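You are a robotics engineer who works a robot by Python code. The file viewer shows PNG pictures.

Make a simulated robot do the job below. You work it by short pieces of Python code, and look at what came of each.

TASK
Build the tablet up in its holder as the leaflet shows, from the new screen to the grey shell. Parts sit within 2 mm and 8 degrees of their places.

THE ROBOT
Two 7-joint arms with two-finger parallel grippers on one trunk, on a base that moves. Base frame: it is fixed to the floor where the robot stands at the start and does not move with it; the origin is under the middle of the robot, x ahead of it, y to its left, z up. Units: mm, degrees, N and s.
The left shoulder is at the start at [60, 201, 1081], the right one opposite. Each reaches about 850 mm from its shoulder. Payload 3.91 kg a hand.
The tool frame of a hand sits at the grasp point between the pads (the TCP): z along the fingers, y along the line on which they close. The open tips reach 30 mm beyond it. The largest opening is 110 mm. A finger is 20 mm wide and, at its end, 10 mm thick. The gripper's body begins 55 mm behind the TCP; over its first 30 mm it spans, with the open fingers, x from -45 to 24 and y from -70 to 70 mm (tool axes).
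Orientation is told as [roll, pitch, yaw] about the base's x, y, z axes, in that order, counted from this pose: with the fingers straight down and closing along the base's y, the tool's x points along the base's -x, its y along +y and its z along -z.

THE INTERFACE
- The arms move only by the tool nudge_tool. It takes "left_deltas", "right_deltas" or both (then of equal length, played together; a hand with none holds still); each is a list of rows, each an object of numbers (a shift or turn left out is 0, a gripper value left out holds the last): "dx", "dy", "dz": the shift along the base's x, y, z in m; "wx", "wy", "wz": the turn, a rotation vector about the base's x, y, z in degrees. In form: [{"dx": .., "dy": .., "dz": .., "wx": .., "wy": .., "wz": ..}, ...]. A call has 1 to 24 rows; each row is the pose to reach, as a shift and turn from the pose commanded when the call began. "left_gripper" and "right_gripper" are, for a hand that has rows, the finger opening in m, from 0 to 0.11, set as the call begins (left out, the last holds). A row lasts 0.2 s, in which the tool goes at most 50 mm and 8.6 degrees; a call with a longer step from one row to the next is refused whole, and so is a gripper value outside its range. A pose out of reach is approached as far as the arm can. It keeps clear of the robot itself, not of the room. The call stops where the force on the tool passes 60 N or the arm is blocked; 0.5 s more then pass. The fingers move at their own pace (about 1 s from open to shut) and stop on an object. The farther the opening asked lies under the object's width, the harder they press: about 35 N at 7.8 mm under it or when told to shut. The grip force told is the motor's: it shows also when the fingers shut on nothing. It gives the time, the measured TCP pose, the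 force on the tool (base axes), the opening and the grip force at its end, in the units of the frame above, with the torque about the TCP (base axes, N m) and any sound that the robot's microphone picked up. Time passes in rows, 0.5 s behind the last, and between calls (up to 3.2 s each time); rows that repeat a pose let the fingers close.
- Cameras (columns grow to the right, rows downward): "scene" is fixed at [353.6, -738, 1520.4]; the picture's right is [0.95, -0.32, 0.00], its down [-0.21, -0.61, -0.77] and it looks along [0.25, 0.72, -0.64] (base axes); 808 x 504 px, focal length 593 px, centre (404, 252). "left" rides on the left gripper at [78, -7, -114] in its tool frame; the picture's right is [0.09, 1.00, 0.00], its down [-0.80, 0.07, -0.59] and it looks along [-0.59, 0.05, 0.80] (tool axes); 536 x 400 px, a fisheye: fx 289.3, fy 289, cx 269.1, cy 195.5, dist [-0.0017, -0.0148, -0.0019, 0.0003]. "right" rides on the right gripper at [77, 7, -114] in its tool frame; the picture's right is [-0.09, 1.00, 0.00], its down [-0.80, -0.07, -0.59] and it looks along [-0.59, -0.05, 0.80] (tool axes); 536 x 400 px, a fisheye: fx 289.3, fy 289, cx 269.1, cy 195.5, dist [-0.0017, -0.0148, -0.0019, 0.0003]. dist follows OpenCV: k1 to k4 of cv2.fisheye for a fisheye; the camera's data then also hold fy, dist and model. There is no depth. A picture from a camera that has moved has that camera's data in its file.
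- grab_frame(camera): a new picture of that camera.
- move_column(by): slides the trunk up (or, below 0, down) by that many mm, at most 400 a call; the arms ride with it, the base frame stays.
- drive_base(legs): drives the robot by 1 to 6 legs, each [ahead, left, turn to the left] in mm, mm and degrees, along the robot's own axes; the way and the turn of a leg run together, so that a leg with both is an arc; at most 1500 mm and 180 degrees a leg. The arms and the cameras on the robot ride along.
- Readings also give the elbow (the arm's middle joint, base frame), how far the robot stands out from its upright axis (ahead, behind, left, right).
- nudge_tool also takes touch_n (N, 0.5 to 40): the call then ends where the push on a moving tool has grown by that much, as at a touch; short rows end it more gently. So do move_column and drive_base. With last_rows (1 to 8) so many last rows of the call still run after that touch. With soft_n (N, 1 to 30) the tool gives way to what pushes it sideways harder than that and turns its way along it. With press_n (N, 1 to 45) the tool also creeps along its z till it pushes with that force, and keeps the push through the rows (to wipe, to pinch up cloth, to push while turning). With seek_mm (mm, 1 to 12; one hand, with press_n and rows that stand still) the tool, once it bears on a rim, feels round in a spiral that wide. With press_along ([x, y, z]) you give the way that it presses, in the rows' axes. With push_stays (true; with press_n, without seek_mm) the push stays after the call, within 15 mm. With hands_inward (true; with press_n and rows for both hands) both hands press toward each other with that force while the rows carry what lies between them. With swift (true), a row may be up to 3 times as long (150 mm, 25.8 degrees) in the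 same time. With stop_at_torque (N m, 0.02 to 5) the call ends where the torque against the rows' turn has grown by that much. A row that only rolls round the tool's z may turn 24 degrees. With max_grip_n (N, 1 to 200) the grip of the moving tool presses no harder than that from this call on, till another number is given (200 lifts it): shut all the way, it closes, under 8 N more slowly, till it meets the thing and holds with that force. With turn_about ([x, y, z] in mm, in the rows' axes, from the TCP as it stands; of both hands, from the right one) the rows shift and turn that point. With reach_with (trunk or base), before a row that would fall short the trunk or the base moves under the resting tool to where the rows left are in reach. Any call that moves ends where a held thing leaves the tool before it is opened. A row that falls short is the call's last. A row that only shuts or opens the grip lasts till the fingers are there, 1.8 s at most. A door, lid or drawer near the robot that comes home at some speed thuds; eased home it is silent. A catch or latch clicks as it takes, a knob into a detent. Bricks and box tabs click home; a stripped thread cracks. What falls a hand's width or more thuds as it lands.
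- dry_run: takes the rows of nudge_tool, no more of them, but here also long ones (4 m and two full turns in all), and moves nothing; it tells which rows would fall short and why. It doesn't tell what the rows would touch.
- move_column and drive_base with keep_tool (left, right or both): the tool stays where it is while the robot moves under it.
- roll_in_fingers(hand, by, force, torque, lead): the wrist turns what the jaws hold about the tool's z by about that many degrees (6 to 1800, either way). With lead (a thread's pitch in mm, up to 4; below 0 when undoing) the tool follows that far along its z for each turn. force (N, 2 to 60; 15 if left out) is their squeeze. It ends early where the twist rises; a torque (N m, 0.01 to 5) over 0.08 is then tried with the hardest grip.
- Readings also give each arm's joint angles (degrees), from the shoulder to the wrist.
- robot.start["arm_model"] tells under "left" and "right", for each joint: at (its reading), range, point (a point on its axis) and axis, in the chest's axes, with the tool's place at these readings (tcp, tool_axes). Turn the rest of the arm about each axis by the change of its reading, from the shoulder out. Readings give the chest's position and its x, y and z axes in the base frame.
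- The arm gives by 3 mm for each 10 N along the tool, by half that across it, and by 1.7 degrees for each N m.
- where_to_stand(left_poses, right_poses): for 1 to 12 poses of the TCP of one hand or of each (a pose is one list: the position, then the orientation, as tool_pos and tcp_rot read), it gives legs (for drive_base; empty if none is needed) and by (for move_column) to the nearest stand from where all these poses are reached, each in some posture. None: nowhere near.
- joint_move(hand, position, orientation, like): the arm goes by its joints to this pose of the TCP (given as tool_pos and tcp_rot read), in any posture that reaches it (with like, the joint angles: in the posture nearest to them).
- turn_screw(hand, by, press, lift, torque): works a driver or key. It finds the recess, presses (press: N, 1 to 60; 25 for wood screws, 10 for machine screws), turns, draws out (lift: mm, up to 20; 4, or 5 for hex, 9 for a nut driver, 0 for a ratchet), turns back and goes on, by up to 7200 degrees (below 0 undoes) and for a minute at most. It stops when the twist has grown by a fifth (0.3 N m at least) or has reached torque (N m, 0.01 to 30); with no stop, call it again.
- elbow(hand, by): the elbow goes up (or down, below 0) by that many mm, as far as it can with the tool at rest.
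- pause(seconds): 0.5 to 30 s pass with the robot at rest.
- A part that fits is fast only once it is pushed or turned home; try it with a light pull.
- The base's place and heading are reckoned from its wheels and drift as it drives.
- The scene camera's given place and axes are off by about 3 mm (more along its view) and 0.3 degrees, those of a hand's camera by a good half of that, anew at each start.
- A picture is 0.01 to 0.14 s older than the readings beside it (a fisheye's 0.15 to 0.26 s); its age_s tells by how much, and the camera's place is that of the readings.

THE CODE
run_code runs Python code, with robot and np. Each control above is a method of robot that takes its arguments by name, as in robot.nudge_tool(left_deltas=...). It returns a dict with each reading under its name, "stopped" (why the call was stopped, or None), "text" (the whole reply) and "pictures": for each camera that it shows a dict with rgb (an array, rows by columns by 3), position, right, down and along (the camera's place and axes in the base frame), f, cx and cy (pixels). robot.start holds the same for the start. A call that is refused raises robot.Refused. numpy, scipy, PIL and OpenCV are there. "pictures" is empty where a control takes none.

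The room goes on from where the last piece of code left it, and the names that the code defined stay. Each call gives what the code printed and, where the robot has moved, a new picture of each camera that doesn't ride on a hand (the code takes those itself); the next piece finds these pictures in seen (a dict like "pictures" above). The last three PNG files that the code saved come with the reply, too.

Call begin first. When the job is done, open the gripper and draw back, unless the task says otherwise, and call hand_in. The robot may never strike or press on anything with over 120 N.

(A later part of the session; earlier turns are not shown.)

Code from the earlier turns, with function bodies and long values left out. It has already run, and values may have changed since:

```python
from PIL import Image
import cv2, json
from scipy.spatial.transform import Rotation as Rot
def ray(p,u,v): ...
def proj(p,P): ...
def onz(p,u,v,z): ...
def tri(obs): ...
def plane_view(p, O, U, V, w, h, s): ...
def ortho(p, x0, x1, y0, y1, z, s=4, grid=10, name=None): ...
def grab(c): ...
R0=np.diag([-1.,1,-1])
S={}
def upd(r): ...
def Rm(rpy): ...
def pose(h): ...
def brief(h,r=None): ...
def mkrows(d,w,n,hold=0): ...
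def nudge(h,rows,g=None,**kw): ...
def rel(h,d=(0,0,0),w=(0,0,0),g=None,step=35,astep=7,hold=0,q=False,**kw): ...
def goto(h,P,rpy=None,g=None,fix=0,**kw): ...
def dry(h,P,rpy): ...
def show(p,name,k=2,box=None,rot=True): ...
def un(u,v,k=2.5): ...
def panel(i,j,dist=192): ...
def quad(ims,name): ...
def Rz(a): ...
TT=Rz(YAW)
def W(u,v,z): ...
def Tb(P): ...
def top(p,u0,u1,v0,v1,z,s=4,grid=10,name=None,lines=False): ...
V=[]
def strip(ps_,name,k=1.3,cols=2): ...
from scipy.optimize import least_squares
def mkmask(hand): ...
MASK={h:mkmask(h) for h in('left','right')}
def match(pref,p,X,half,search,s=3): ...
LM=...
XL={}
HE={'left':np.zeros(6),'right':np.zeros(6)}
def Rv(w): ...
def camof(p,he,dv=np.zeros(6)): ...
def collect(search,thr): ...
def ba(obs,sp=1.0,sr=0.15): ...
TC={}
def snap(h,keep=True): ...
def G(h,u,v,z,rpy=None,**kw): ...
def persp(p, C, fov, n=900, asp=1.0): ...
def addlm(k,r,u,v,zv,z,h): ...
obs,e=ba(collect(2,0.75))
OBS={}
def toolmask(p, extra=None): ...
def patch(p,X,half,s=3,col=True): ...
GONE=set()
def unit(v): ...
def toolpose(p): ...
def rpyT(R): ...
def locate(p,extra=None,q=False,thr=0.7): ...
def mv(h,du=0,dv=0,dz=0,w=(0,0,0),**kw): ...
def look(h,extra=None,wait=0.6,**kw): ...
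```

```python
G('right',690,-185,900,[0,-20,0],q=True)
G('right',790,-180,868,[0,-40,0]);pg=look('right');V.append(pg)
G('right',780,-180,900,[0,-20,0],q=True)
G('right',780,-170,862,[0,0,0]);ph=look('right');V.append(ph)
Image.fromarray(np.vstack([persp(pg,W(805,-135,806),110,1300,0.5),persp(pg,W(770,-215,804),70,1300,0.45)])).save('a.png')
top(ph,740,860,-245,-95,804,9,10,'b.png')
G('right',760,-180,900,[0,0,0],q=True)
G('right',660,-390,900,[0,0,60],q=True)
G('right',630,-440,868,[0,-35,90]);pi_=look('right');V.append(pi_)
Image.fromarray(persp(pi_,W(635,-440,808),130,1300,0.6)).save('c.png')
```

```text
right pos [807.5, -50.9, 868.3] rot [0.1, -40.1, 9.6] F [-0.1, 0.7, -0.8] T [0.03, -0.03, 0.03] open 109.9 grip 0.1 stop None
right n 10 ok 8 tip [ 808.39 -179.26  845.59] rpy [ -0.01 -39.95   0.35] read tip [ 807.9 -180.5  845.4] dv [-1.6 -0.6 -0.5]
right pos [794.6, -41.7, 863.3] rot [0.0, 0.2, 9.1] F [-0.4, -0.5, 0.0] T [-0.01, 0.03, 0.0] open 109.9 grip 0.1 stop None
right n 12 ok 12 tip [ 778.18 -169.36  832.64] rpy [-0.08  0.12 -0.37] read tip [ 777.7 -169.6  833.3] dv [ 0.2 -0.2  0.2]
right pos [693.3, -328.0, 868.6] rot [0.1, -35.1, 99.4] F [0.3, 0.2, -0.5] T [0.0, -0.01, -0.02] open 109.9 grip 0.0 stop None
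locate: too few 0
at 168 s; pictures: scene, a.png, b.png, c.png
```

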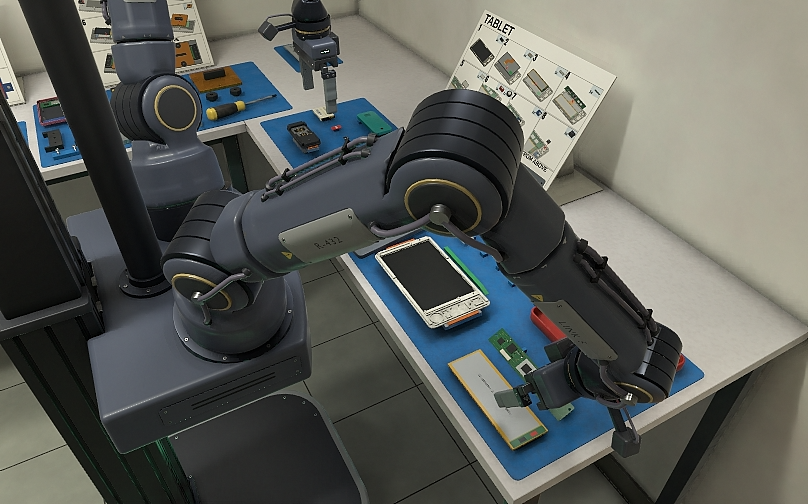

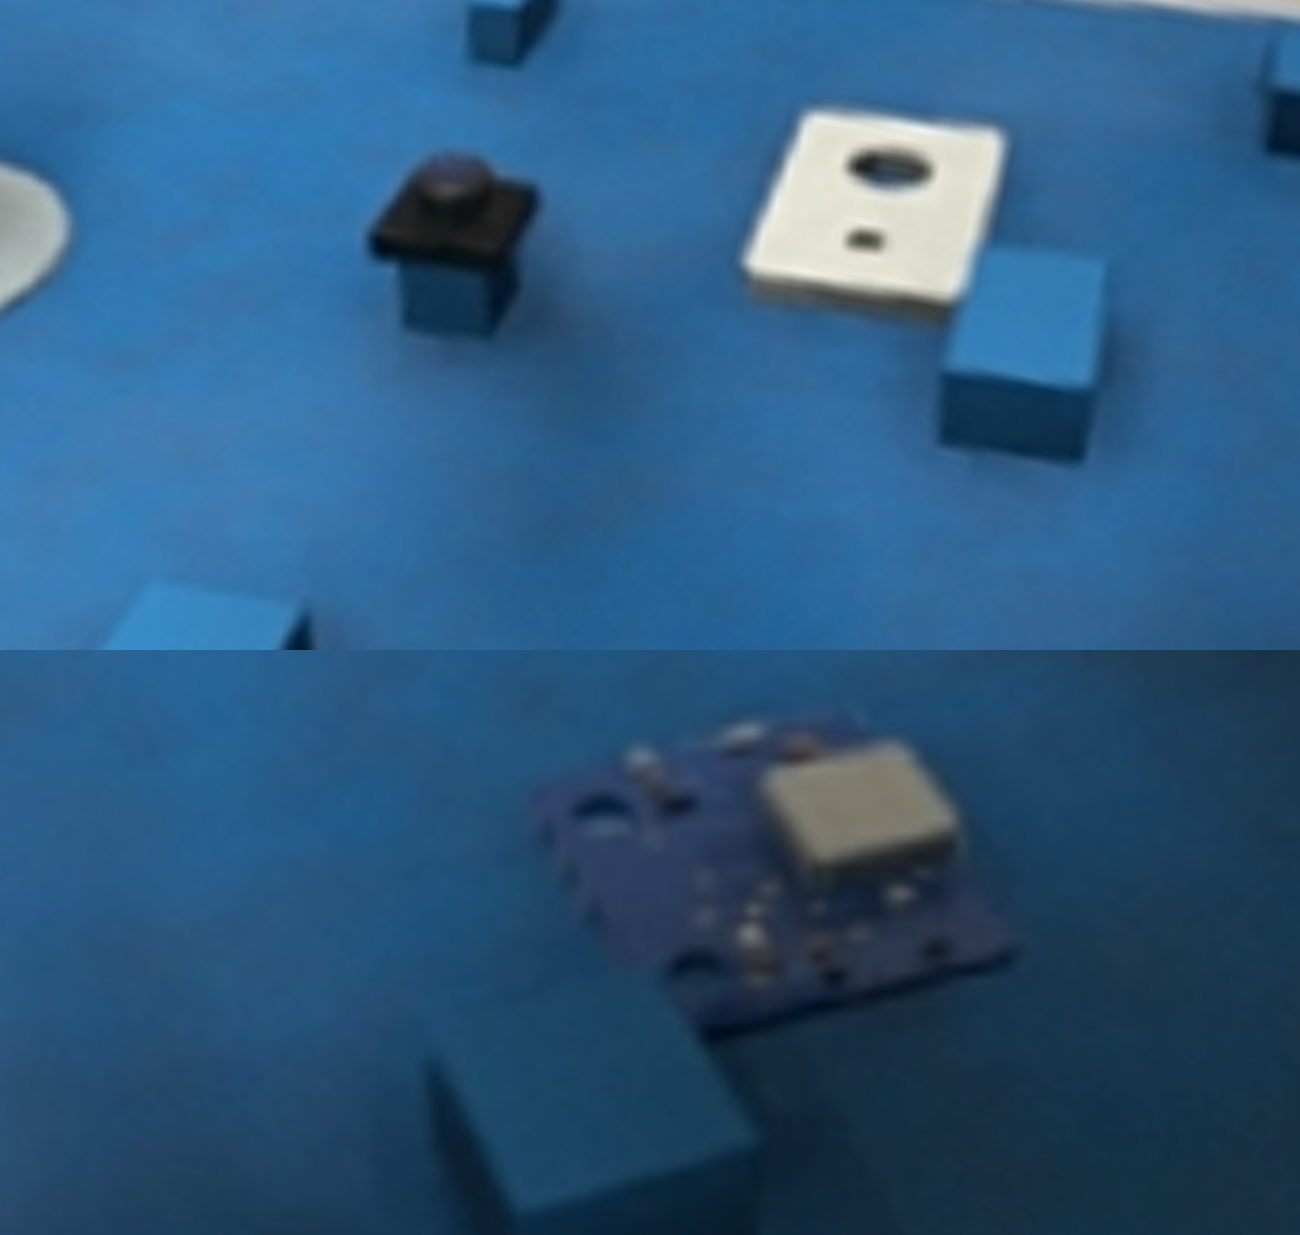

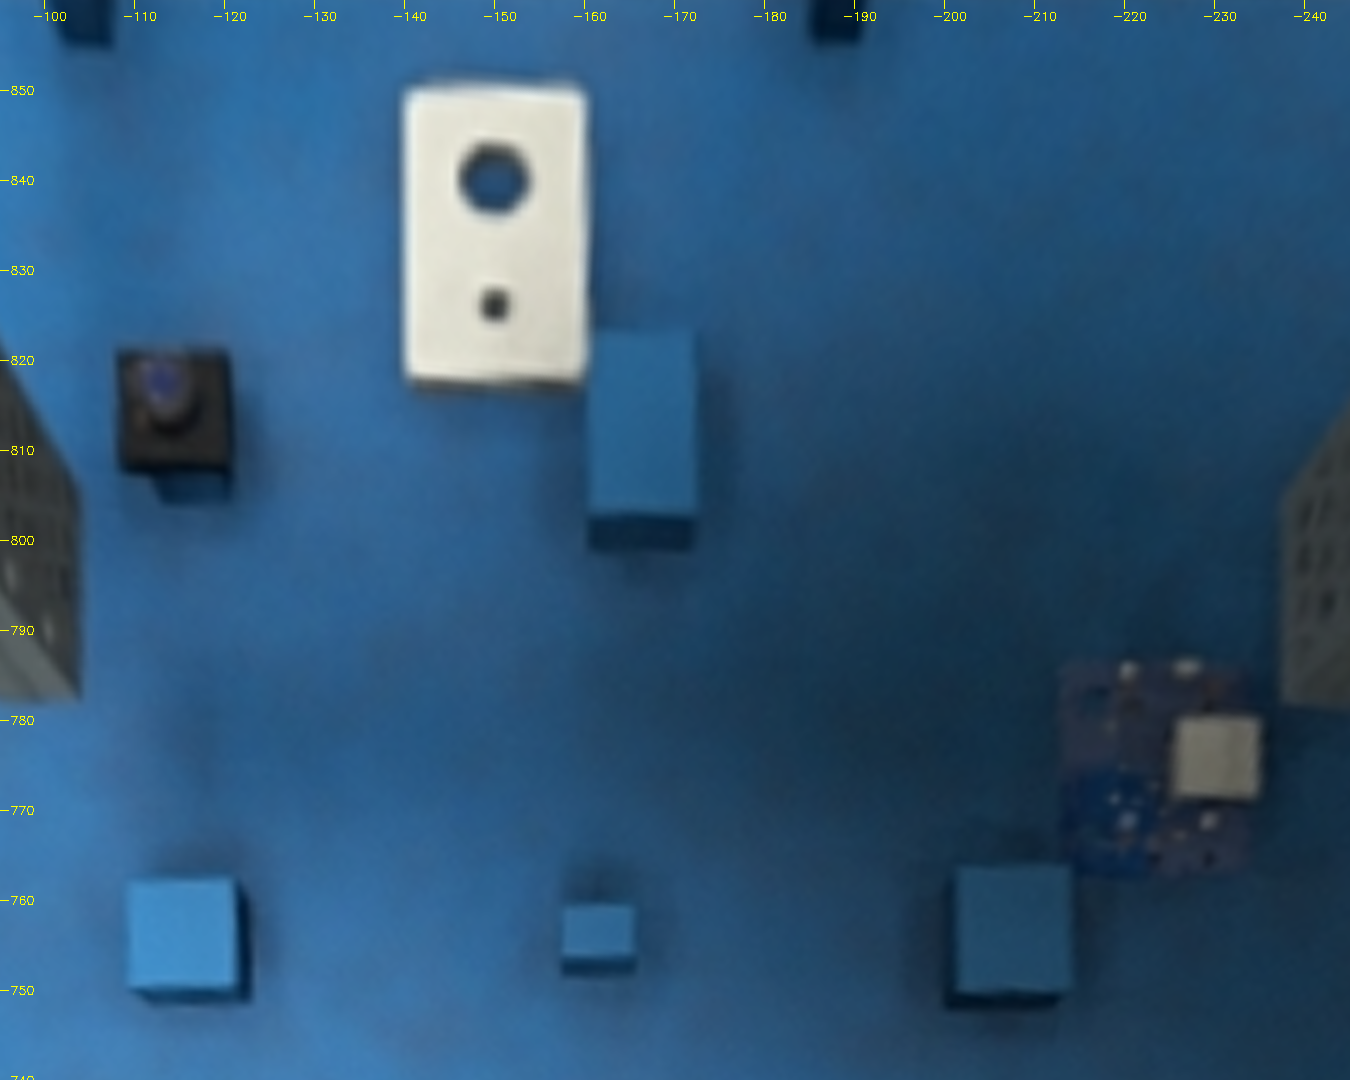

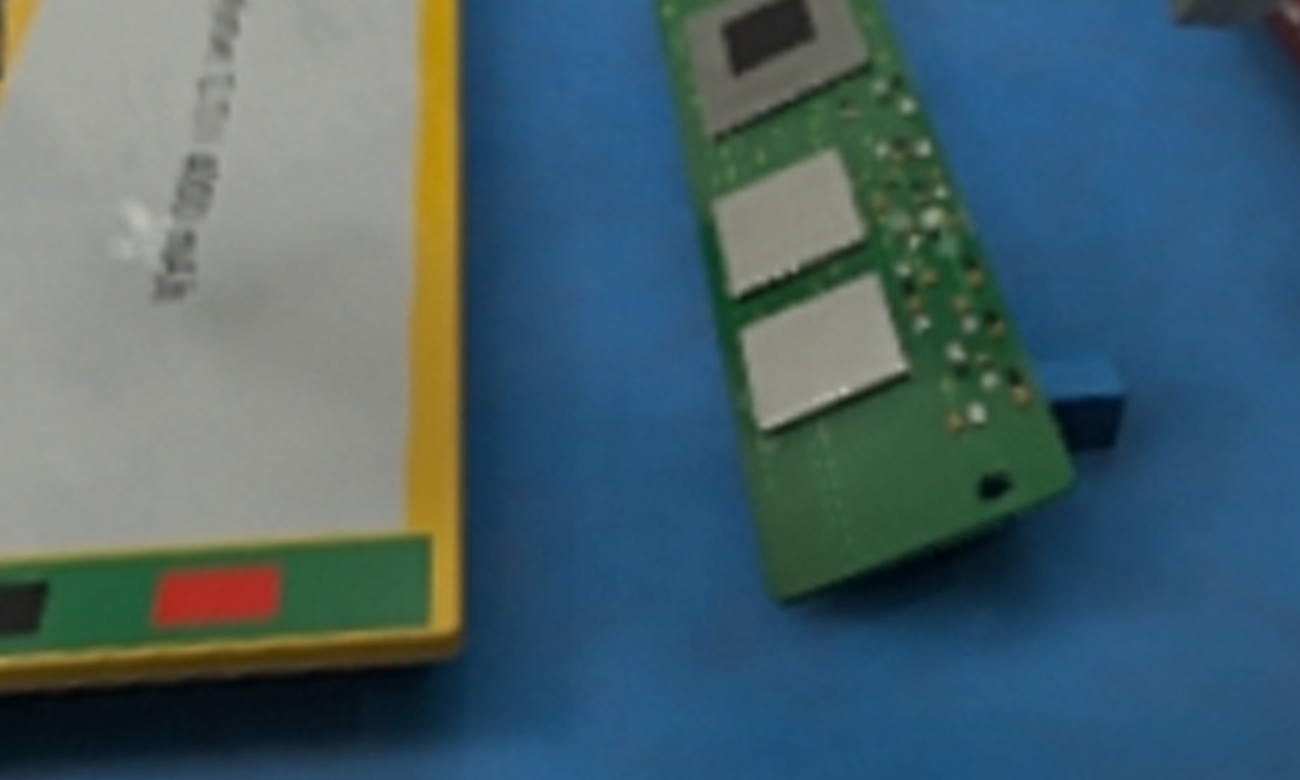

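```python
G('right',650,-380,910,[0,0,50],q=True)
G('right',790,-190,880,[0,0,0],g=0)
p0=look('right')
tiles=[]
def tipview(p,half=32,k=8,pts=None):
    c=TC[p['hand']];uv=proj(c,np.array([0,0,30.]));x0,y0=(uv-half).astype(int)
    t=cv2.resize(p['rgb'][y0:y0+2*half,x0:x0+2*half],None,fx=k,fy=k,interpolation=cv2.INTER_CUBIC)
    w=p['open']/2
    if pts is None: pts=[[10,w,30],[10,-w,30],[10,w+10,30],[10,-w-10,30],[10,0,20],[10,0,10]]
    for q in proj(c,np.array(pts,float)): cv2.circle(t,tuple(((q-[x0,y0]+.5)*k-.5).round().astype(int).tolist()),3,(255,0,0),-1)
    return t
tiles.append(tipview(p0))
G('right',790,-190,842,[0,0,0])
look('right')
r=mv('right',0,0,-14,step=0.6,touch_n=2,q=False);print(r['text'])
p1=look('right');print(S['right_wrist_force']);tiles.append(tipview(p1))
Image.fromarray(np.hstack(tiles)).save('a.png')
```

```text
right pos [811.8, -62.6, 880.4] rot [0.2, 0.4, 9.5] F [0.4, -0.5, 0.3] T [0.0, 0.02, 0.01] open 0.1 grip 27.8 stop None
right n 15 ok 15 tip [ 790.02 -190.4   850.67] rpy [0.13 0.55 0.19] read tip [ 790.8 -192.9  850.4] dv [-1.3 -0.6  0.2]
right pos [809.1, -60.8, 840.4] rot [-0.1, 0.2, 9.1] F [-0.5, -0.1, 0.3] T [-0.01, -0.01, 0.0] open 0.1 grip 27.3 stop None
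right n 11 ok 11 tip [ 788.89 -188.57  811.37] rpy [-0.21  0.1  -0.32] read tip [ 788.6 -190.8  810.5] dv [-0.5 -0.7 -0.7]
right pos [810.5, -59.0, 831.8] rot [-0.1, 0.2, 9.1] F [-0.4, 0.0, 0.1] T [0.01, 0.02, -0.05] open 0.1 grip 27.3 stop stopped in row 19 (right hand): the force on the tool changed by as much as was asked; the commanded pose now lies on the row's line, as far along as the tool got
t: 179.1
left_tool_pos: [549.0, 353.1, 1019.3]
left_tcp_rot: [0.1, -0.3, 9.3]
left_wrist_force: [-0.5, 0.2, 1.0]
left_ft_torque: [-0.03, 0.01, 0.03]
left_opening: 109.9
left_finger_force: 0.1
left_joint angles: [24.9, 8.2, 21.6, 115.5, -27.4, 58.3, 11.3]
left_elbow: [281.2, 359.1, 1388.8]
right_tool_pos: [810.5, -59.0, 831.8]
right_tcp_rot: [-0.1, 0.2, 9.1]
right_wrist_force: [-0.4, 0.0, 0.1]
right_ft_torque: [0.01, 0.02, -0.05]
right_opening: 0.1
right_finger_force: 27.3
right_joint angles: [-22.7, 63.6, -34.2, 79.5, 14.7, 44.5, -5.2]
right_elbow: [586.4, -71.9, 1259.9]
right joints allow a turn about the tool's z of: [200.0, -210.0]
trunk travel left (down, up): [-524.0, 66.0]
robot x, y, heading: [230.1, 12.0, 9.1]
stands out: [606.0, 287.0, 403.0, 293.0]
chest position: [233.8, 13.9, 1081.0]
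chest axes: [[0.987, 0.1607, -0.002], [-0.1607, 0.987, -0.0006], [0.0019, 0.0009, 1.0]]
stopped in row 19 (right hand): the force on the tool changed by as much as was asked; the commanded pose now lies on the row's line, as far along as the tool got
right n 10 ok 10 tip [ 788.68 -186.49  802.04] rpy [-0.12  0.19 -0.31] read tip [ 788.8 -186.9  802.1] dv [-1.5 -0.2 -0.8]
[0.1, -1.5, 1.3]
at 180 s; pictures: scene, a.png
```

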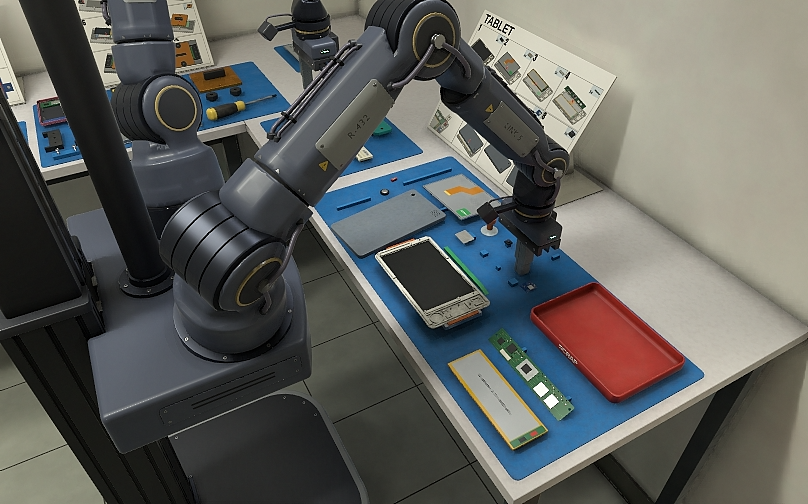

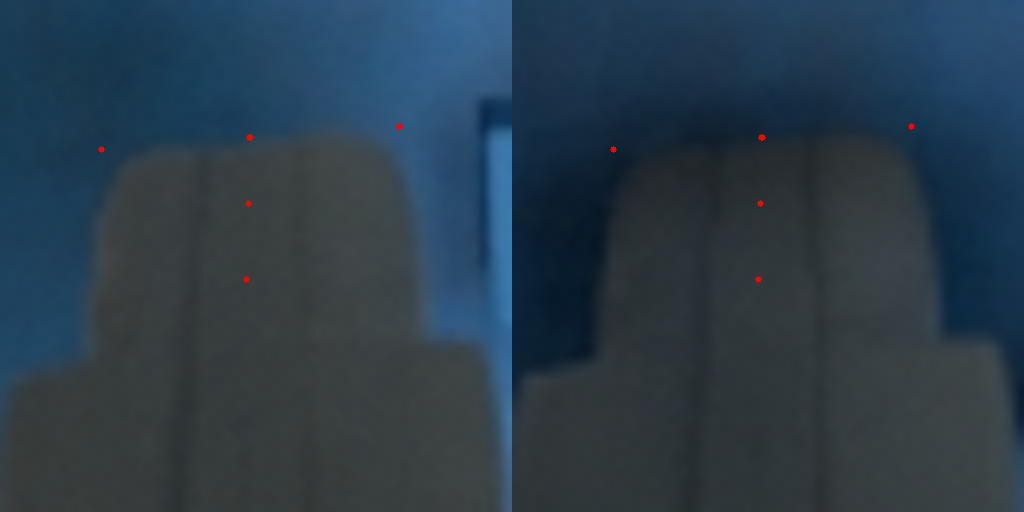

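```python
def force(h,t=0.8):
    r=upd(robot.pause(seconds=t));f=Tb(r[h+'_wrist_force']);print('   F(table)',f.round(1),'T',Tb(r[h+'_ft_torque']).round(2),'open',r[h+'_opening'],'grip',r[h+'_finger_force']);return f
force('right')
for i in range(2):
    mv('right',0,0,-1);force('right');look('right',wait=0)
mv('right',0,0,90);force('right')
G('right',815,-60,930,[0,0,45],g=110,q=True)
G('right',815,57,900,[0,0,90]);pj=look('right');V.append(pj)
G('right',815,125,890,[0,0,90]);pk=look('right');V.append(pk)
show(pj,'a.png',2.5,(0,0,536,240));show(pk,'b.png',2.5,(0,0,536,240))
```

```text
F(table) [-0.4 -1.6  1.4] T [-0.05  0.03 -0.03] open 0.1 grip 27.1
   F(table) [-0.4 -1.   3.2] T [-0.03 -0.04 -0.02] open 0.1 grip 27.3
right n 10 ok 10 tip [ 788.69 -186.34  802.02] rpy [-0.13  0.07 -0.29] read tip [ 788.7 -186.8  802.1] dv [-1.6  0.  -0.8]
   F(table) [-0.7 -0.8  4. ] T [ 0.01 -0.03  0.01] open 0.1 grip 27.0
right n 10 ok 10 tip [ 788.69 -186.35  802.03] rpy [-0.13  0.07 -0.29] read tip [ 788.7 -186.9  802.1] dv [-1.6  0.  -0.8]
   F(table) [0.9 0.3 0.8] T [ 0.02 -0.01  0.03] open 0.1 grip 27.4
right pos [793.8, 187.6, 900.8] rot [0.2, -0.1, 99.1] F [-0.1, 0.5, -0.3] T [-0.02, 0.0, 0.0] open 110.0 grip 0.0 stop None
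right n 10 ok 10 tip [813.67  58.34 871.33] rpy [ 0.08 -0.14 89.63] read tip [813.8  56.9 870.9] dv [-0.6 -0.2 -0.2]
right pos [785.1, 256.0, 890.1] rot [0.0, 0.3, 99.4] F [0.0, -0.2, 0.5] T [0.0, 0.0, 0.0] open 110.0 grip 0.1 stop None
right n 7 ok 7 tip [816.89 126.17 860.5 ] rpy [-0.07  0.21 90.07] read tip [816.2 125.9 860.2] dv [-0.9  0.4  0.3]
at 191 s; pictures: scene, a.png, b.png
```

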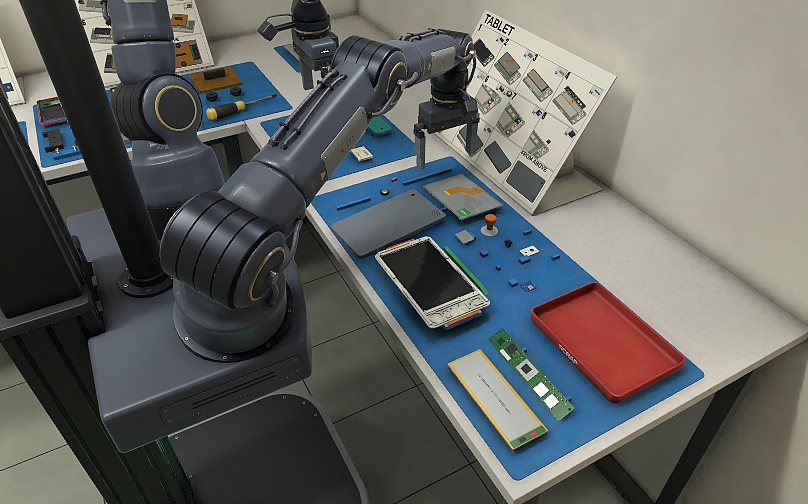

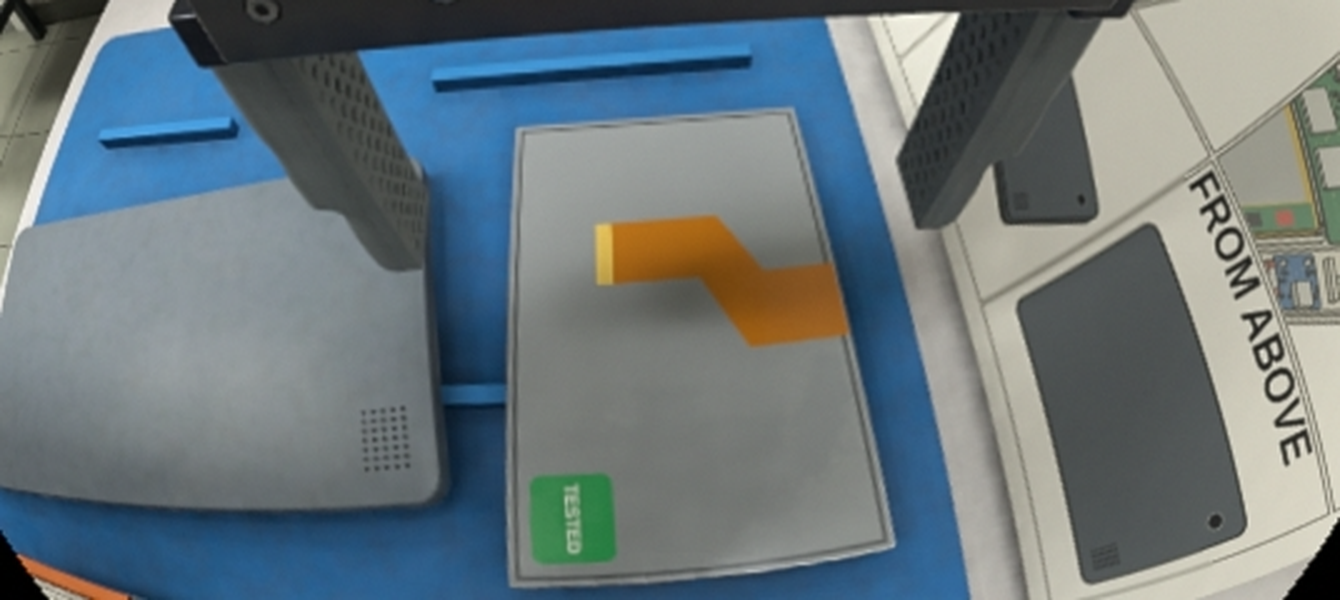

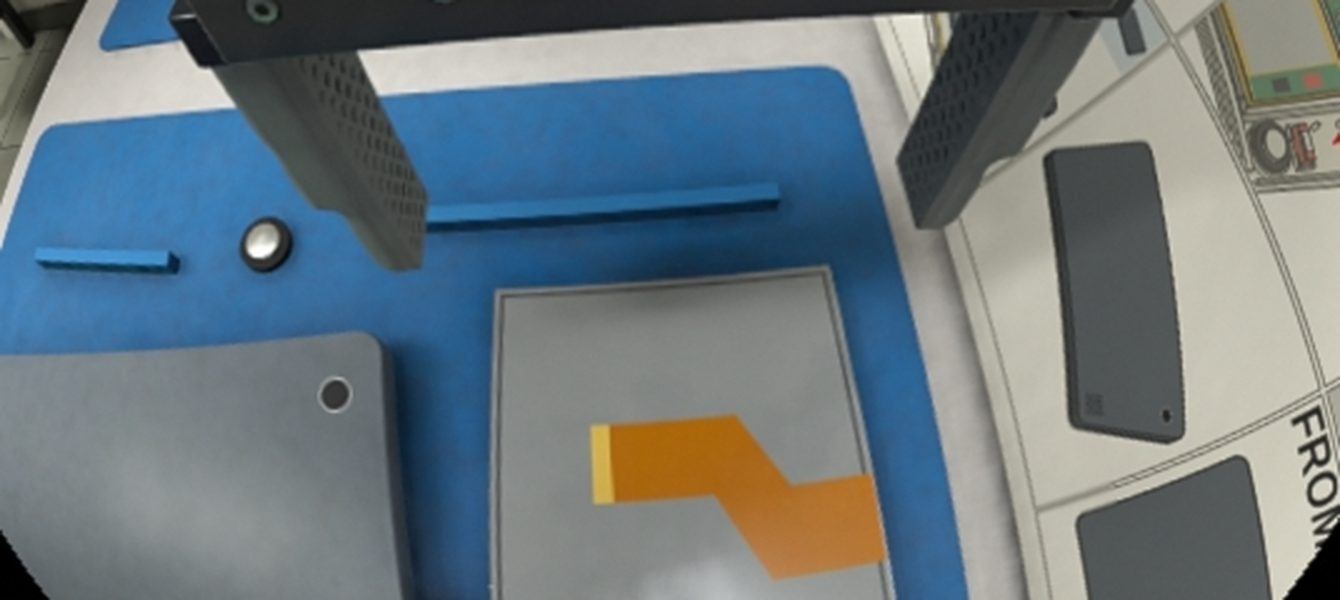

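```python
pi_['skip']=True
ij=next(i for i,p in enumerate(V) if p is pj); ik=next(i for i,p in enumerate(V) if p is pk)
obs,e=ba(collect(2,0.75))
def refresh():
    global OBS
    OBS={}
    for o,x in zip(obs,e):
        if x<0.45: OBS.setdefault(o[0],[]).append((o[1],o[2]))
refresh()
print({h:HE[h].round(2) for h in HE})
for h in TC: TC[h].update(camof(TC[h],HE[h]))
locate(p1)
def fitplane(P):
    P=np.array(P);c=P.mean(0);n=np.linalg.svd(P-c)[2][2];n*=np.sign(n[2]);return c,n,(P-c)@n
sk=['lab','flextip','flexb1','flexb2','flexb3','flextop','scNL','scNR','scFL','scFR']
c,n,d=fitplane([XL[k] for k in sk]);print(Tb(c).round(2),Tb(n).round(4),d.round(2))
def frame_from(n,yaw=0):
    a=TT@Rz(yaw)@[1,0,0];a=unit(a-(a@n)*n);return np.stack([a,np.cross(n,a),n],1)
def rect(p,O,R,a0,a1,b0,b1,s=8,dz=0,grid=10):
    im=plane_view(p,O+R@[a1,b1,dz],-R[:,1],-R[:,0],b1-b0,a1-a0,s).copy()
    if grid:
        for x in np.arange(np.ceil(a0/grid)*grid,a1,grid):
            r=int(round((a1-x)*s-.5)); cv2.line(im,(0,r),(8,r),(255,255,0),1); cv2.putText(im,'%d'%x,(10,r+4),0,0.4,(255,255,0),1)
        for y in np.arange(np.ceil(b0/grid)*grid,b1,grid):
            c_=int(round((b1-y)*s-.5)); cv2.line(im,(c_,0),(c_,8),(255,255,0),1); cv2.putText(im,'%d'%y,(c_-12,20),0,0.4,(255,255,0),1)
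    return im
def save(im,name='a.png'): Image.fromarray(np.clip(im,0,255).astype(np.uint8)).save(name)
def profile(p,O,R,axis,pos,t0,t1,span=4,dz=0):
    # mean colour across an edge: axis 0 -> edge at a=pos running along b
    x=np.arange(-span,span+.01,0.1);t=np.linspace(t0,t1,40)
    X,T_=np.meshgrid(x+pos,t);L=np.stack([X,T_,X*0+dz],-1) if axis==0 else np.stack([T_,X,X*0+dz],-1)
    uv=proj(p,O+L@R.T).astype(np.float32)
    return x+pos,cv2.remap(p['rgb'].astype(np.float32),uv[...,0],uv[...,1],cv2.INTER_CUBIC).mean(0)
def edge(p,O,R,axis,pos,t0,t1,span=2.5,dz=0,ch=(1,0,-1),sign=0):
    x,c=profile(p,O,R,axis,pos,t0,t1,span,dz);g=np.gradient(c@np.array(ch,float));g=np.abs(g) if sign==0 else g*sign
    g=np.convolve(g,np.ones(3)/3,'same');i=g.argmax();w=np.clip(g-0.4*g[i],0,None)*(np.abs(x-x[i])<1.2)
    return round(float((w*x).sum()/w.sum()),2)
Rs=frame_from(n);Os=W(815.4,57.5,0);Os[2]=c[2]-((Os-c)[:2]@n[:2])/n[2]
for nm,p in (('1',V[1]),('11',V[11]),('15',V[15]),('j',pj),('k',pk)):
    print(nm,'near',[edge(p,Os,Rs,0,-50,t,t+15) for t in(-70,0,55)],'far',[edge(p,Os,Rs,0,50,t,t+15) for t in(-70,-35,55)],'right',[edge(p,Os,Rs,1,-77.5,t,t+15) for t in(-45,30)],'left',[edge(p,Os,Rs,1,77.5,t,t+15) for t in(-45,30)])
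save(rect(pj,Os,Rs,-60,60,-85,85))
```

```text
503 median px 0.16 >1px 12 [-0.39  4.03  2.86 -0.23  0.12  0.11] [ 1.44 -0.54  1.84 -0.29  0.03 -0.05]
{'left': array([-0.39,  4.03,  2.86, -0.23,  0.12,  0.11]), 'right': array([ 1.44, -0.54,  1.84, -0.29,  0.03, -0.05])}
right n 10 ok 10 tip [ 788.54 -186.8   801.78] rpy [-0.15  0.2  -0.24] read tip [ 788.8 -186.9  802.1] dv [-1.5 -0.1 -0.8]
[821.87  56.99 812.03] [-0.002   0.0839  0.9965] [-0.04  0.04 -0.14 -0.01 -0.47  0.16  0.13  0.03  0.15  0.16]
1 near [-50.74, -50.11, -50.31] far [51.04, 51.24, 51.19] right [-77.95, -77.85] left [78.0, 77.71]
code29:38: RuntimeWarning: invalid value encountered in scalar divide
  return round(float((w*x).sum()/w.sum()),2)
11 near [-50.25, -50.2, -50.0] far [50.98, 51.02, 51.19] right [-77.73, -77.84] left [nan, 75.82]
15 near [-50.21, -50.1, -49.9] far [51.01, 51.01, 51.29] right [-78.13, -78.37] left [77.77, 77.51]
j near [-50.22, -50.18, -49.84] far [50.92, 51.07, 51.33] right [-78.06, -78.37] left [77.94, 77.55]
k near [nan, -50.0, -49.83] far [nan, 51.0, 51.34] right [nan, nan] left [77.9, 77.69]
at 191 s; pictures: a.png
```

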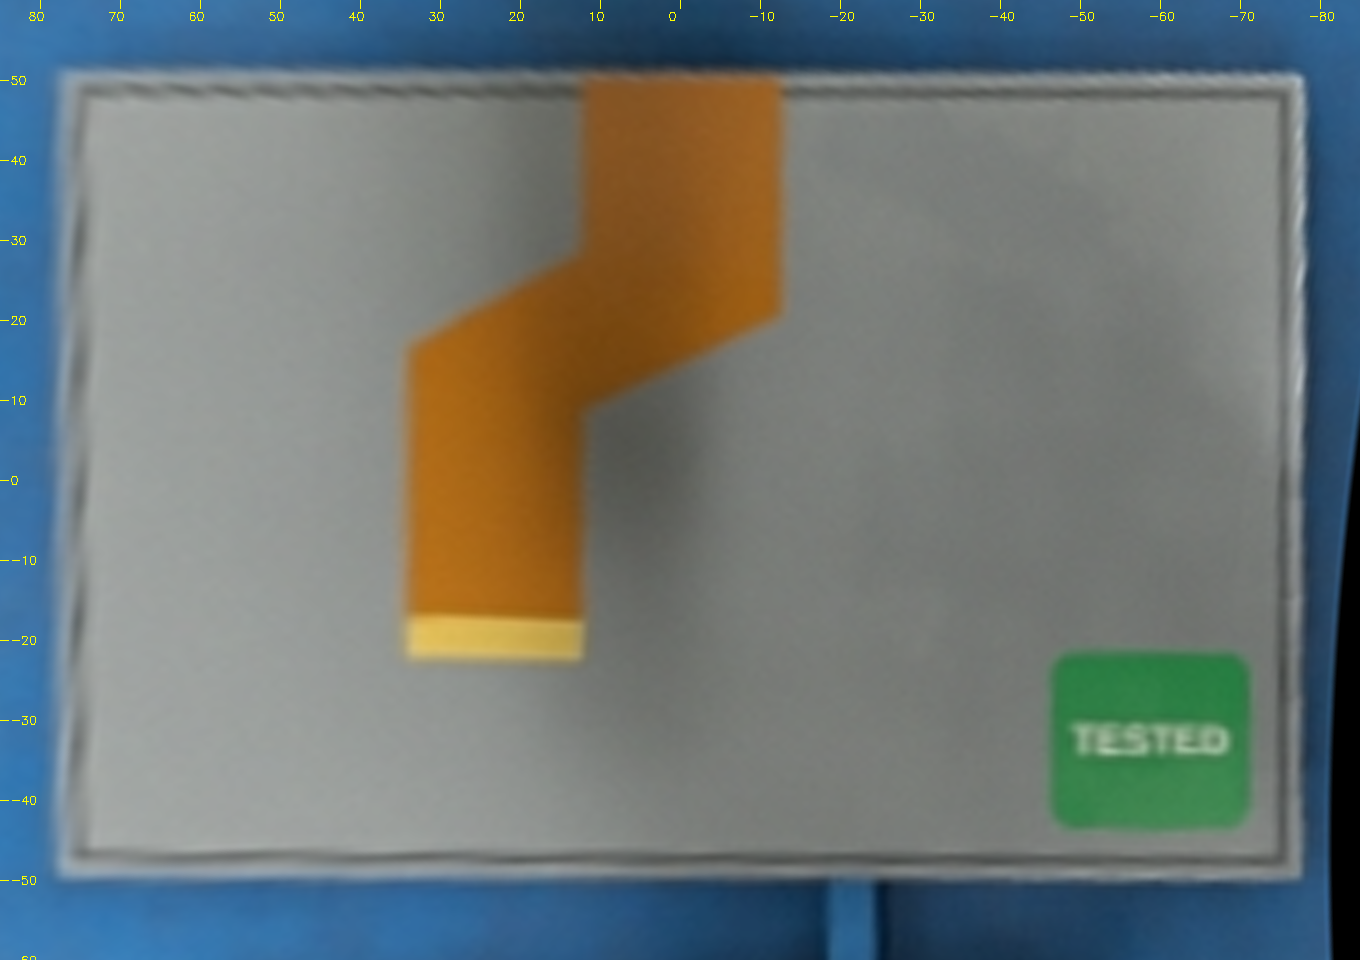

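```python
def hp(im):
    g=np.log(im.sum(-1)+10);return cv2.GaussianBlur(g,(0,0),2.0)-cv2.GaussianBlur(g,(0,0),7)
def sweep(u,v,half,zs):
    out=[]
    for z in zs:
        ims=[]
        for p in V:
            if p.get('skip'): continue
            if np.linalg.norm(W(u,v,zs[0])-p['position'])>290: continue
            if patch(p,W(u,v,np.mean(zs)),half+3,1)[1].min()==0: continue
            h_=hp(patch(p,W(u,v,z),half,2)[0]);ims.append((h_-h_.mean())/h_.std())
        out.append(np.var(np.mean(ims,0)))
    out=np.array(out);i=out.argmax();return zs[i],out[i].round(2),len(ims)
for uv in [(785,-150),(835,-205),(720,-150),(780,-130),(790,-250),(720,-90)]:
    print(uv,sweep(*uv,13,np.arange(799,807,0.25)))
print({k:Tb(XL[k]).round(1) for k in('b1','b2','b3','brk','brk2','blue','cam','red','spk','hole','bFL','bNL','pinL','pinR','p1','p2','wall')})
```

```text
(785, -150) (np.float64(805.5), np.float32(0.76), 13)
(835, -205) (np.float64(802.75), np.float32(0.69), 4)
(720, -150) (np.float64(805.75), np.float32(0.87), 11)
(780, -130) (np.float64(802.75), np.float32(0.56), 16)
(790, -250) (np.float64(803.0), np.float32(0.68), 6)
(720, -90) (np.float64(804.5), np.float32(0.7), 11)
{'b1': array([ 754.8, -116.9,  811.2]), 'b2': array([ 754.6, -161.2,  812. ]), 'b3': array([ 754.9, -205.3,  810.8]), 'brk': array([ 839.8, -149.5,  805.5]), 'brk2': array([ 825.3, -149.6,  805.5]), 'blue': array([ 775.4, -223. ,  805.6]), 'cam': array([ 810.3, -115.6,  811.7]), 'red': array([724.6, 185.1, 807.1]), 'spk': array([684.2, 151.3, 807. ]), 'hole': array([723.3,  98.5, 818.5]), 'bFL': array([ 614.4, -311.2,  813.3]), 'bNL': array([ 558.4, -311.1,  813.8]), 'pinL': array([654.6, -51.6, 831.9]), 'pinR': array([ 662.2, -217. ,  832.3]), 'p1': array([ 627.7, -226.5,  829.5]), 'p2': array([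 612.6, -226.4,  829.4]), 'wall': array([ 641.7, -234.2,  831.1])}
at 191 s; pictures: none, as the robot has not moved
```

```python
dzs=-1.1
for h in HE:
    raw=TC[h]['raw'];C=np.stack([raw[k] for k in('right','down','along')],1)
    HE[h]=HE[h].copy();HE[h][:3]+=C.T@np.array([0,0,-dzs]);TC[h].update(camof(TC[h],HE[h]));print(h,TC[h]['position'].round(2))
for p in V:
    want=p['position']+[0,0,dzs];dv=p.get('dv',np.zeros(6)).copy()
    dv[:3]+=want-camof(p,HE[p['hand']],dv)['position'];p['dv']=dv;p.update(camof(p,HE[p['hand']],dv))
for k in XL: XL[k]=XL[k]+[0,0,dzs]
Os=Os+[0,0,dzs]
locate(p1)
Rs=frame_from(Rs[:,2],-0.12);Os=Os+Rs@[0.53,-0.15,0];print(Tb(Os))
MAT=801.8
I3=TT.copy();O0=np.zeros(3)
def ed(p,axis,pos,t0,t1,z,**kw): return edge(p,O0,TT,axis,pos,t0,t1,dz=z,**kw)
G('right',790,40,930,[0,0,90],q=True)
G('right',620,-40,900,[0,0,90],q=True)
FV=[]
for (u,v,z,rpy) in [(620,-30,876,[0,0,90]),(620,-135,876,[0,0,90]),(620,-185,876,[0,0,90]),(660,-190,900,[0,0,40]),(650,-215,876,[0,0,0]),(700,-215,876,[0,0,0]),(700,-60,876,[0,0,0]),(650,-60,876,[0,0,0])]:
    G('right',u,v,z,rpy,q=True);p=look('right');FV.append(p);V.append(p)
save(np.hstack([top(FV[0],555,685,-80,-40,829,10),top(FV[6],555,685,-80,-40,829,10),top(FV[7],555,685,-80,-40,829,10)]),'a.png')
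save(np.hstack([top(FV[2],555,685,-255,-205,829,10),top(FV[4],555,685,-255,-205,829,10),top(FV[5],555,685,-255,-205,829,10)]),'b.png')
```

```text
left [  73.09   -5.98 -112.62]
right [  75.6     7.84 -111.79]
right n 10 ok 10 tip [ 788.54 -186.8   801.78] rpy [-0.15  0.2  -0.24] read tip [ 788.8 -186.9  802.1] dv [-1.5 -0.1 -0.8]
[815.92968473  57.34951556 810.88435674]
right n 14 ok 12 tip [621.47 -29.1  846.48] rpy [ 0.21 -0.12 89.65] read tip [620.8 -29.1 847.3] dv [-0.   1.  -0.1]
right n 11 ok 10 tip [ 618.44 -135.41  844.28] rpy [-0.13 -0.09 90.19] read tip [ 618.1 -135.5  843.9] dv [ 1.4 -0.1  0.3]
right n 14 ok 12 tip [ 622.07 -184.49  846.5 ] rpy [-0.13 -0.22 90.01] read tip [ 621.4 -185.4  845.9] dv [ 0.2 -0.1 -0.2]
right n 11 ok 9 tip [ 660.7  -189.83  870.78] rpy [ 0.15  0.33 39.98] read tip [ 660.8 -190.8  871.1] dv [-0.4  0.6  0. ]
right n 14 ok 12 tip [ 649.   -213.6   845.38] rpy [-0.52 -0.06  0.08] read tip [ 648.  -214.7  845.4] dv [ 0.3 -0.4  0. ]
right n 24 ok 20 tip [ 700.08 -214.19  847.27] rpy [-0.19  0.04 -0.42] read tip [ 700.1 -215.1  847.4] dv [ 0.3 -0.7  0.5]
right n 18 ok 14 tip [700.02 -60.05 844.37] rpy [ 0.17 -0.1   0.05] read tip [699.1 -60.7 844.8] dv [-0.2  0.1 -0.3]
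right n 11 ok 10 tip [651.27 -59.75 846.35] rpy [-0.45 -0.24  0.07] read tip [650.9 -59.4 847.2] dv [-0.7 -1.3 -0. ]
at 208 s; pictures: scene, a.png, b.png
```

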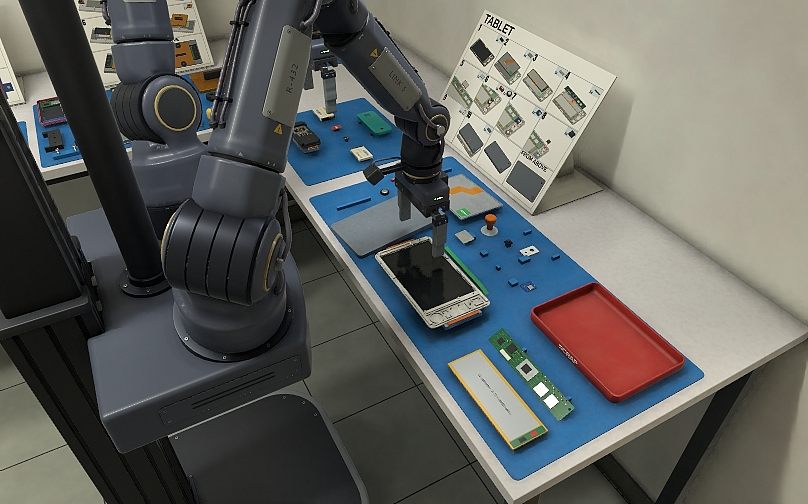

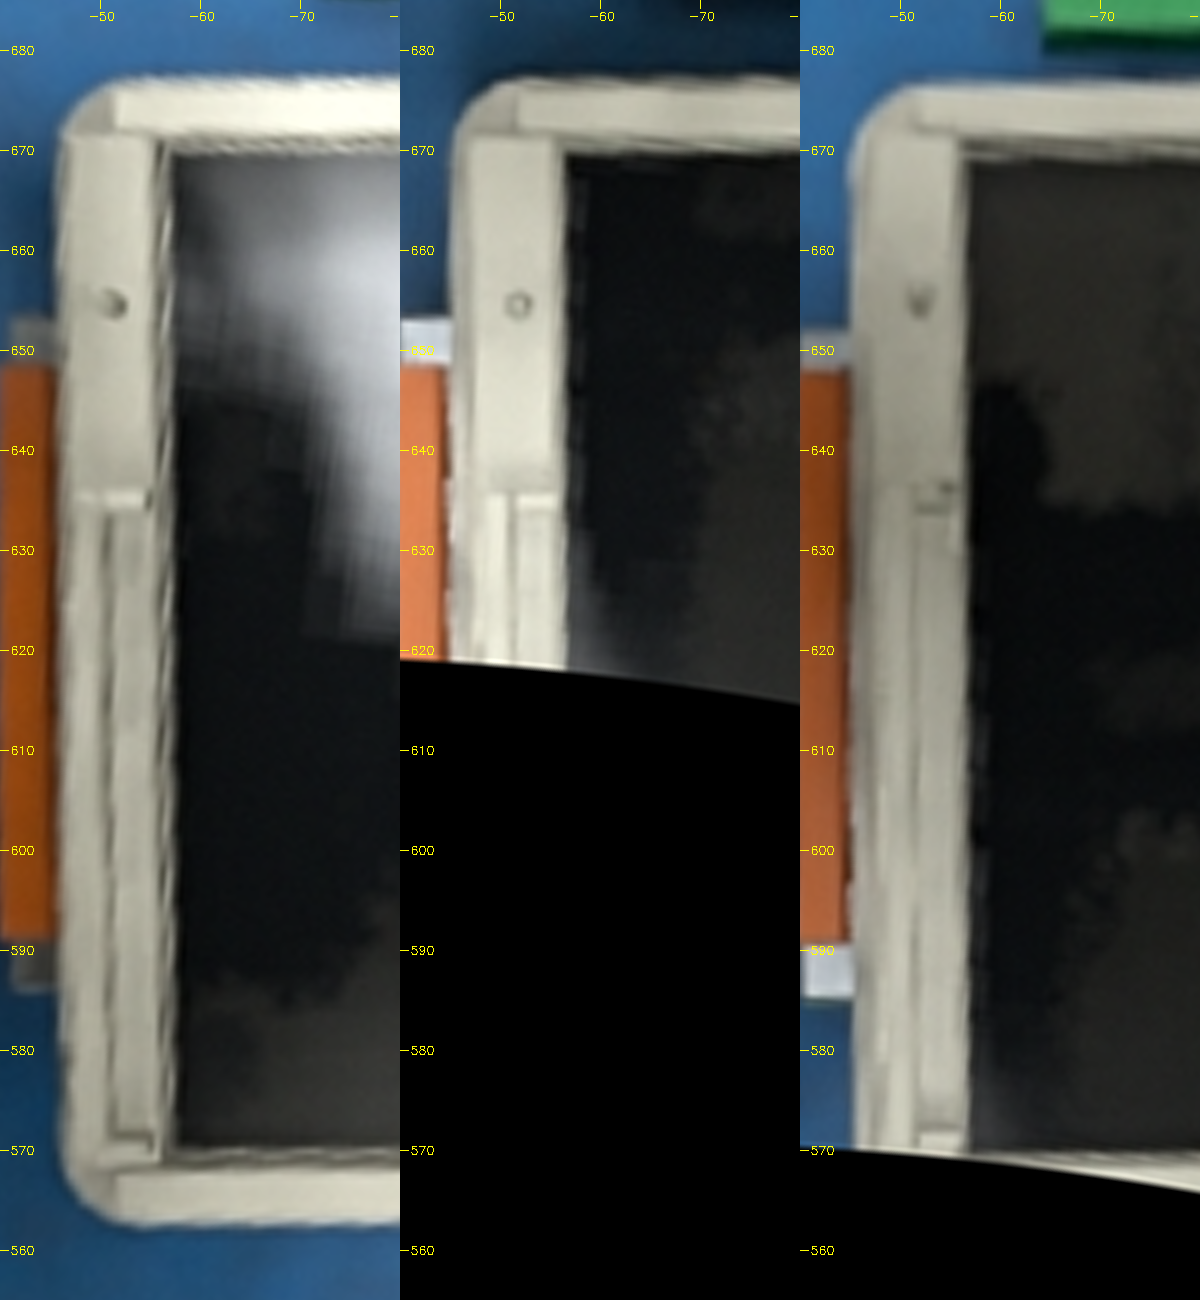

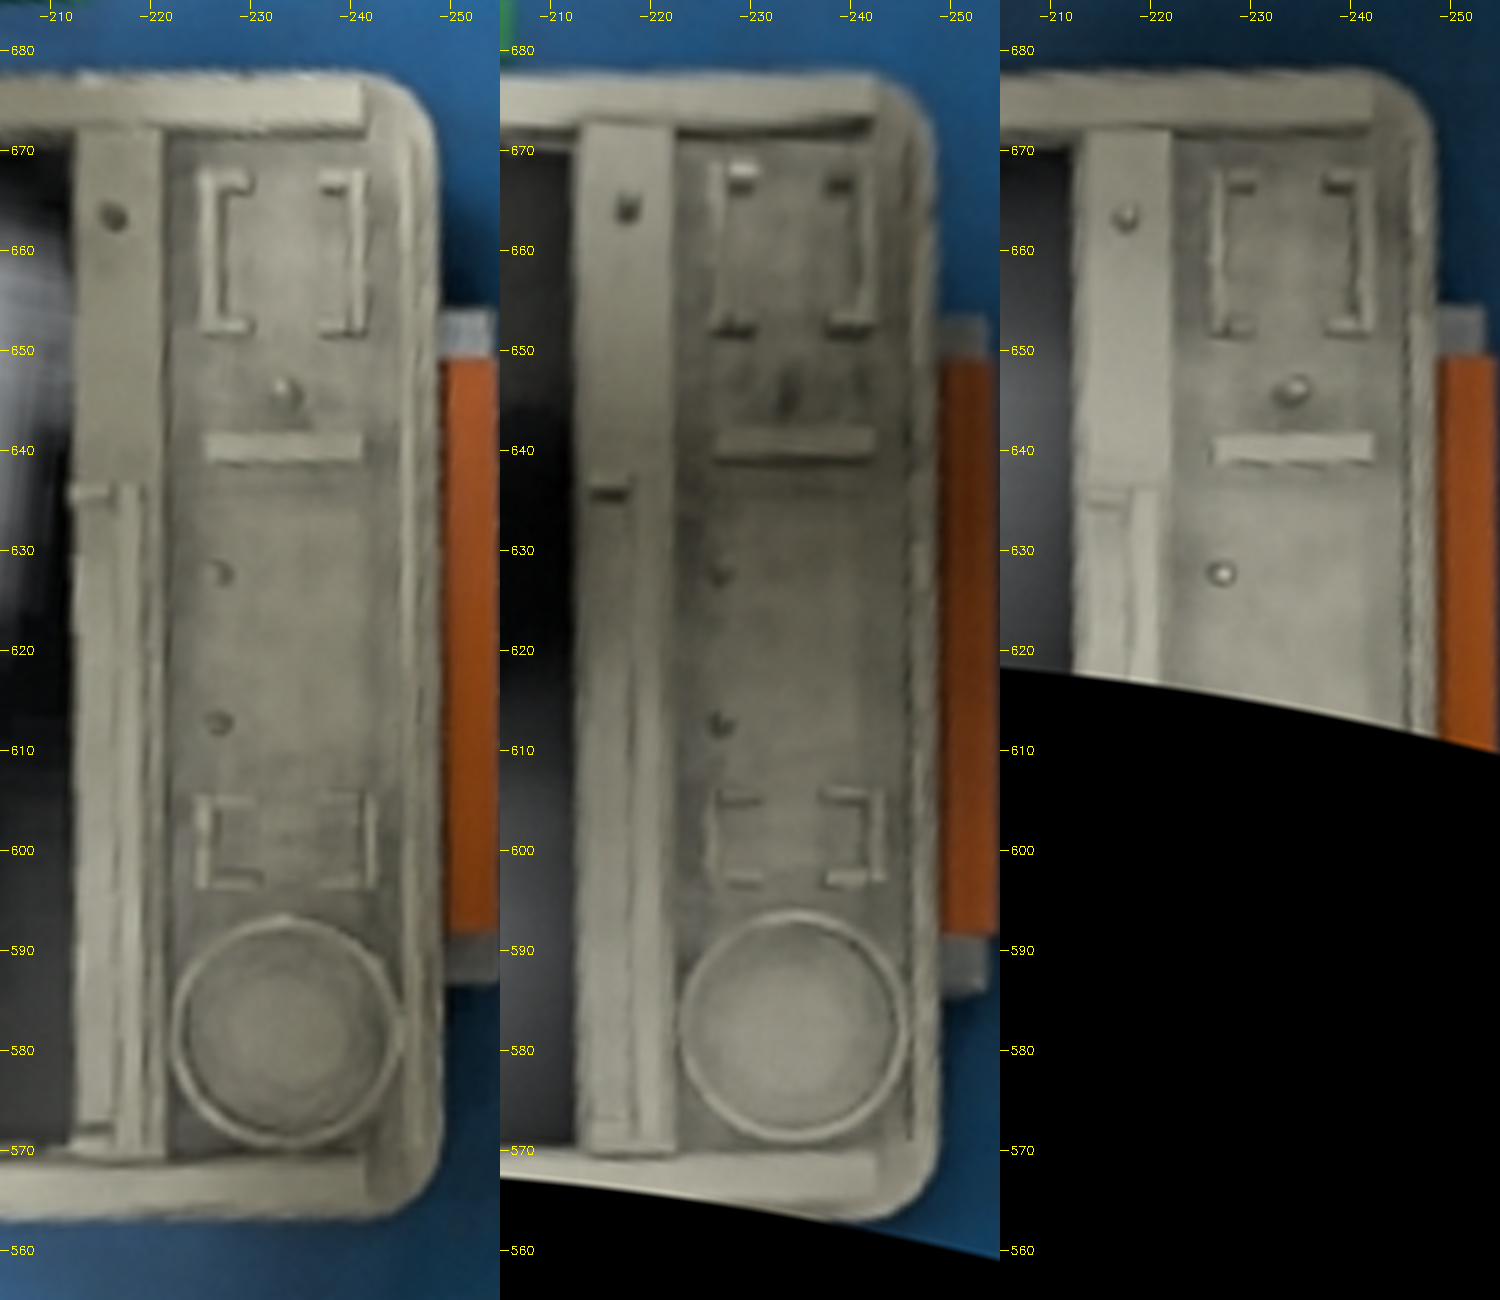

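```python
FR=TT@Rz(0.18);FO=W(620.1,-134.45,827.4)
def tipof(p): return p['t']+30*p['R'][:,2]
def step_to(h,p,tip,Rt,gain=1.0,**kw):
    w=Rot.from_matrix(Rt@p['R'].T).as_rotvec(degrees=True)
    if np.linalg.norm(w)<0.12: w=w*0
    Rn=Rv(w)@p['R'];d=(tip-30*Rn[:,2])-p['t']
    kw.setdefault('q',True)
    return rel(h,d*gain,w,**kw)
def servo(h,tip,Rt,tol=0.35,ztol=0.35,atol=0.25,n=7,extra=None,**kw):
    for i in range(n):
        p=look(h,extra,q=True);e=Tb(tip-tipof(p));w=Tb(Rot.from_matrix(Rt@p['R'].T).as_rotvec(degrees=True))
        print('  servo n',len(p['names']),'err',e.round(2),w.round(2))
        if (np.abs(e[:2]).max()<tol and abs(e[2])<ztol and np.abs(w).max()<atol) or i==n-1: break
        r=step_to(h,p,tip,Rt,1.0 if np.linalg.norm(e)>1.5 else 0.75,**kw)
        if r['stopped']: p=look(h,extra);break
    return p
def gotip(h,tip,Rt,**kw):
    kw.setdefault('q',True);kw.setdefault('hold',1);return goto(h,tip-30*Rt[:,2],Rt,**kw)
def Rgrip(Rp,yaw): return Rp@Rz(yaw)@R0
G('right',700,-40,920,[0,0,45],q=True)
Rg=Rgrip(Rs,90)
gotip('right',Os+Rs@[0,0,60],Rg)
gotip('right',Os+Rs@[0,0,10],Rg)
p=servo('right',Os+Rs@[0,0,7],Rg,tol=0.6,ztol=1)
show(p,'a.png',2.5,(0,0,536,240))
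```

```text
servo n 7 err [ 1.03  0.09 -2.62] [-0.06  0.21 -0.14]
  servo n 7 err [-0.36 -1.06  0.26] [0.02 0.21 0.36]
  servo n 7 err [-0.05 -0.77 -0.05] [ 0.1   0.16 -0.14]
  servo n 6 err [-0.02  0.03 -0.17] [-0.13 -0.41 -0.15]
  servo n 6 err [ 0.2  -0.31 -0.35] [ 0.21 -0.07  0.4 ]
  servo n 6 err [-0.39  0.51  0.31] [-0.24  0.06 -0.16]
at 219 s; pictures: scene, a.png
```

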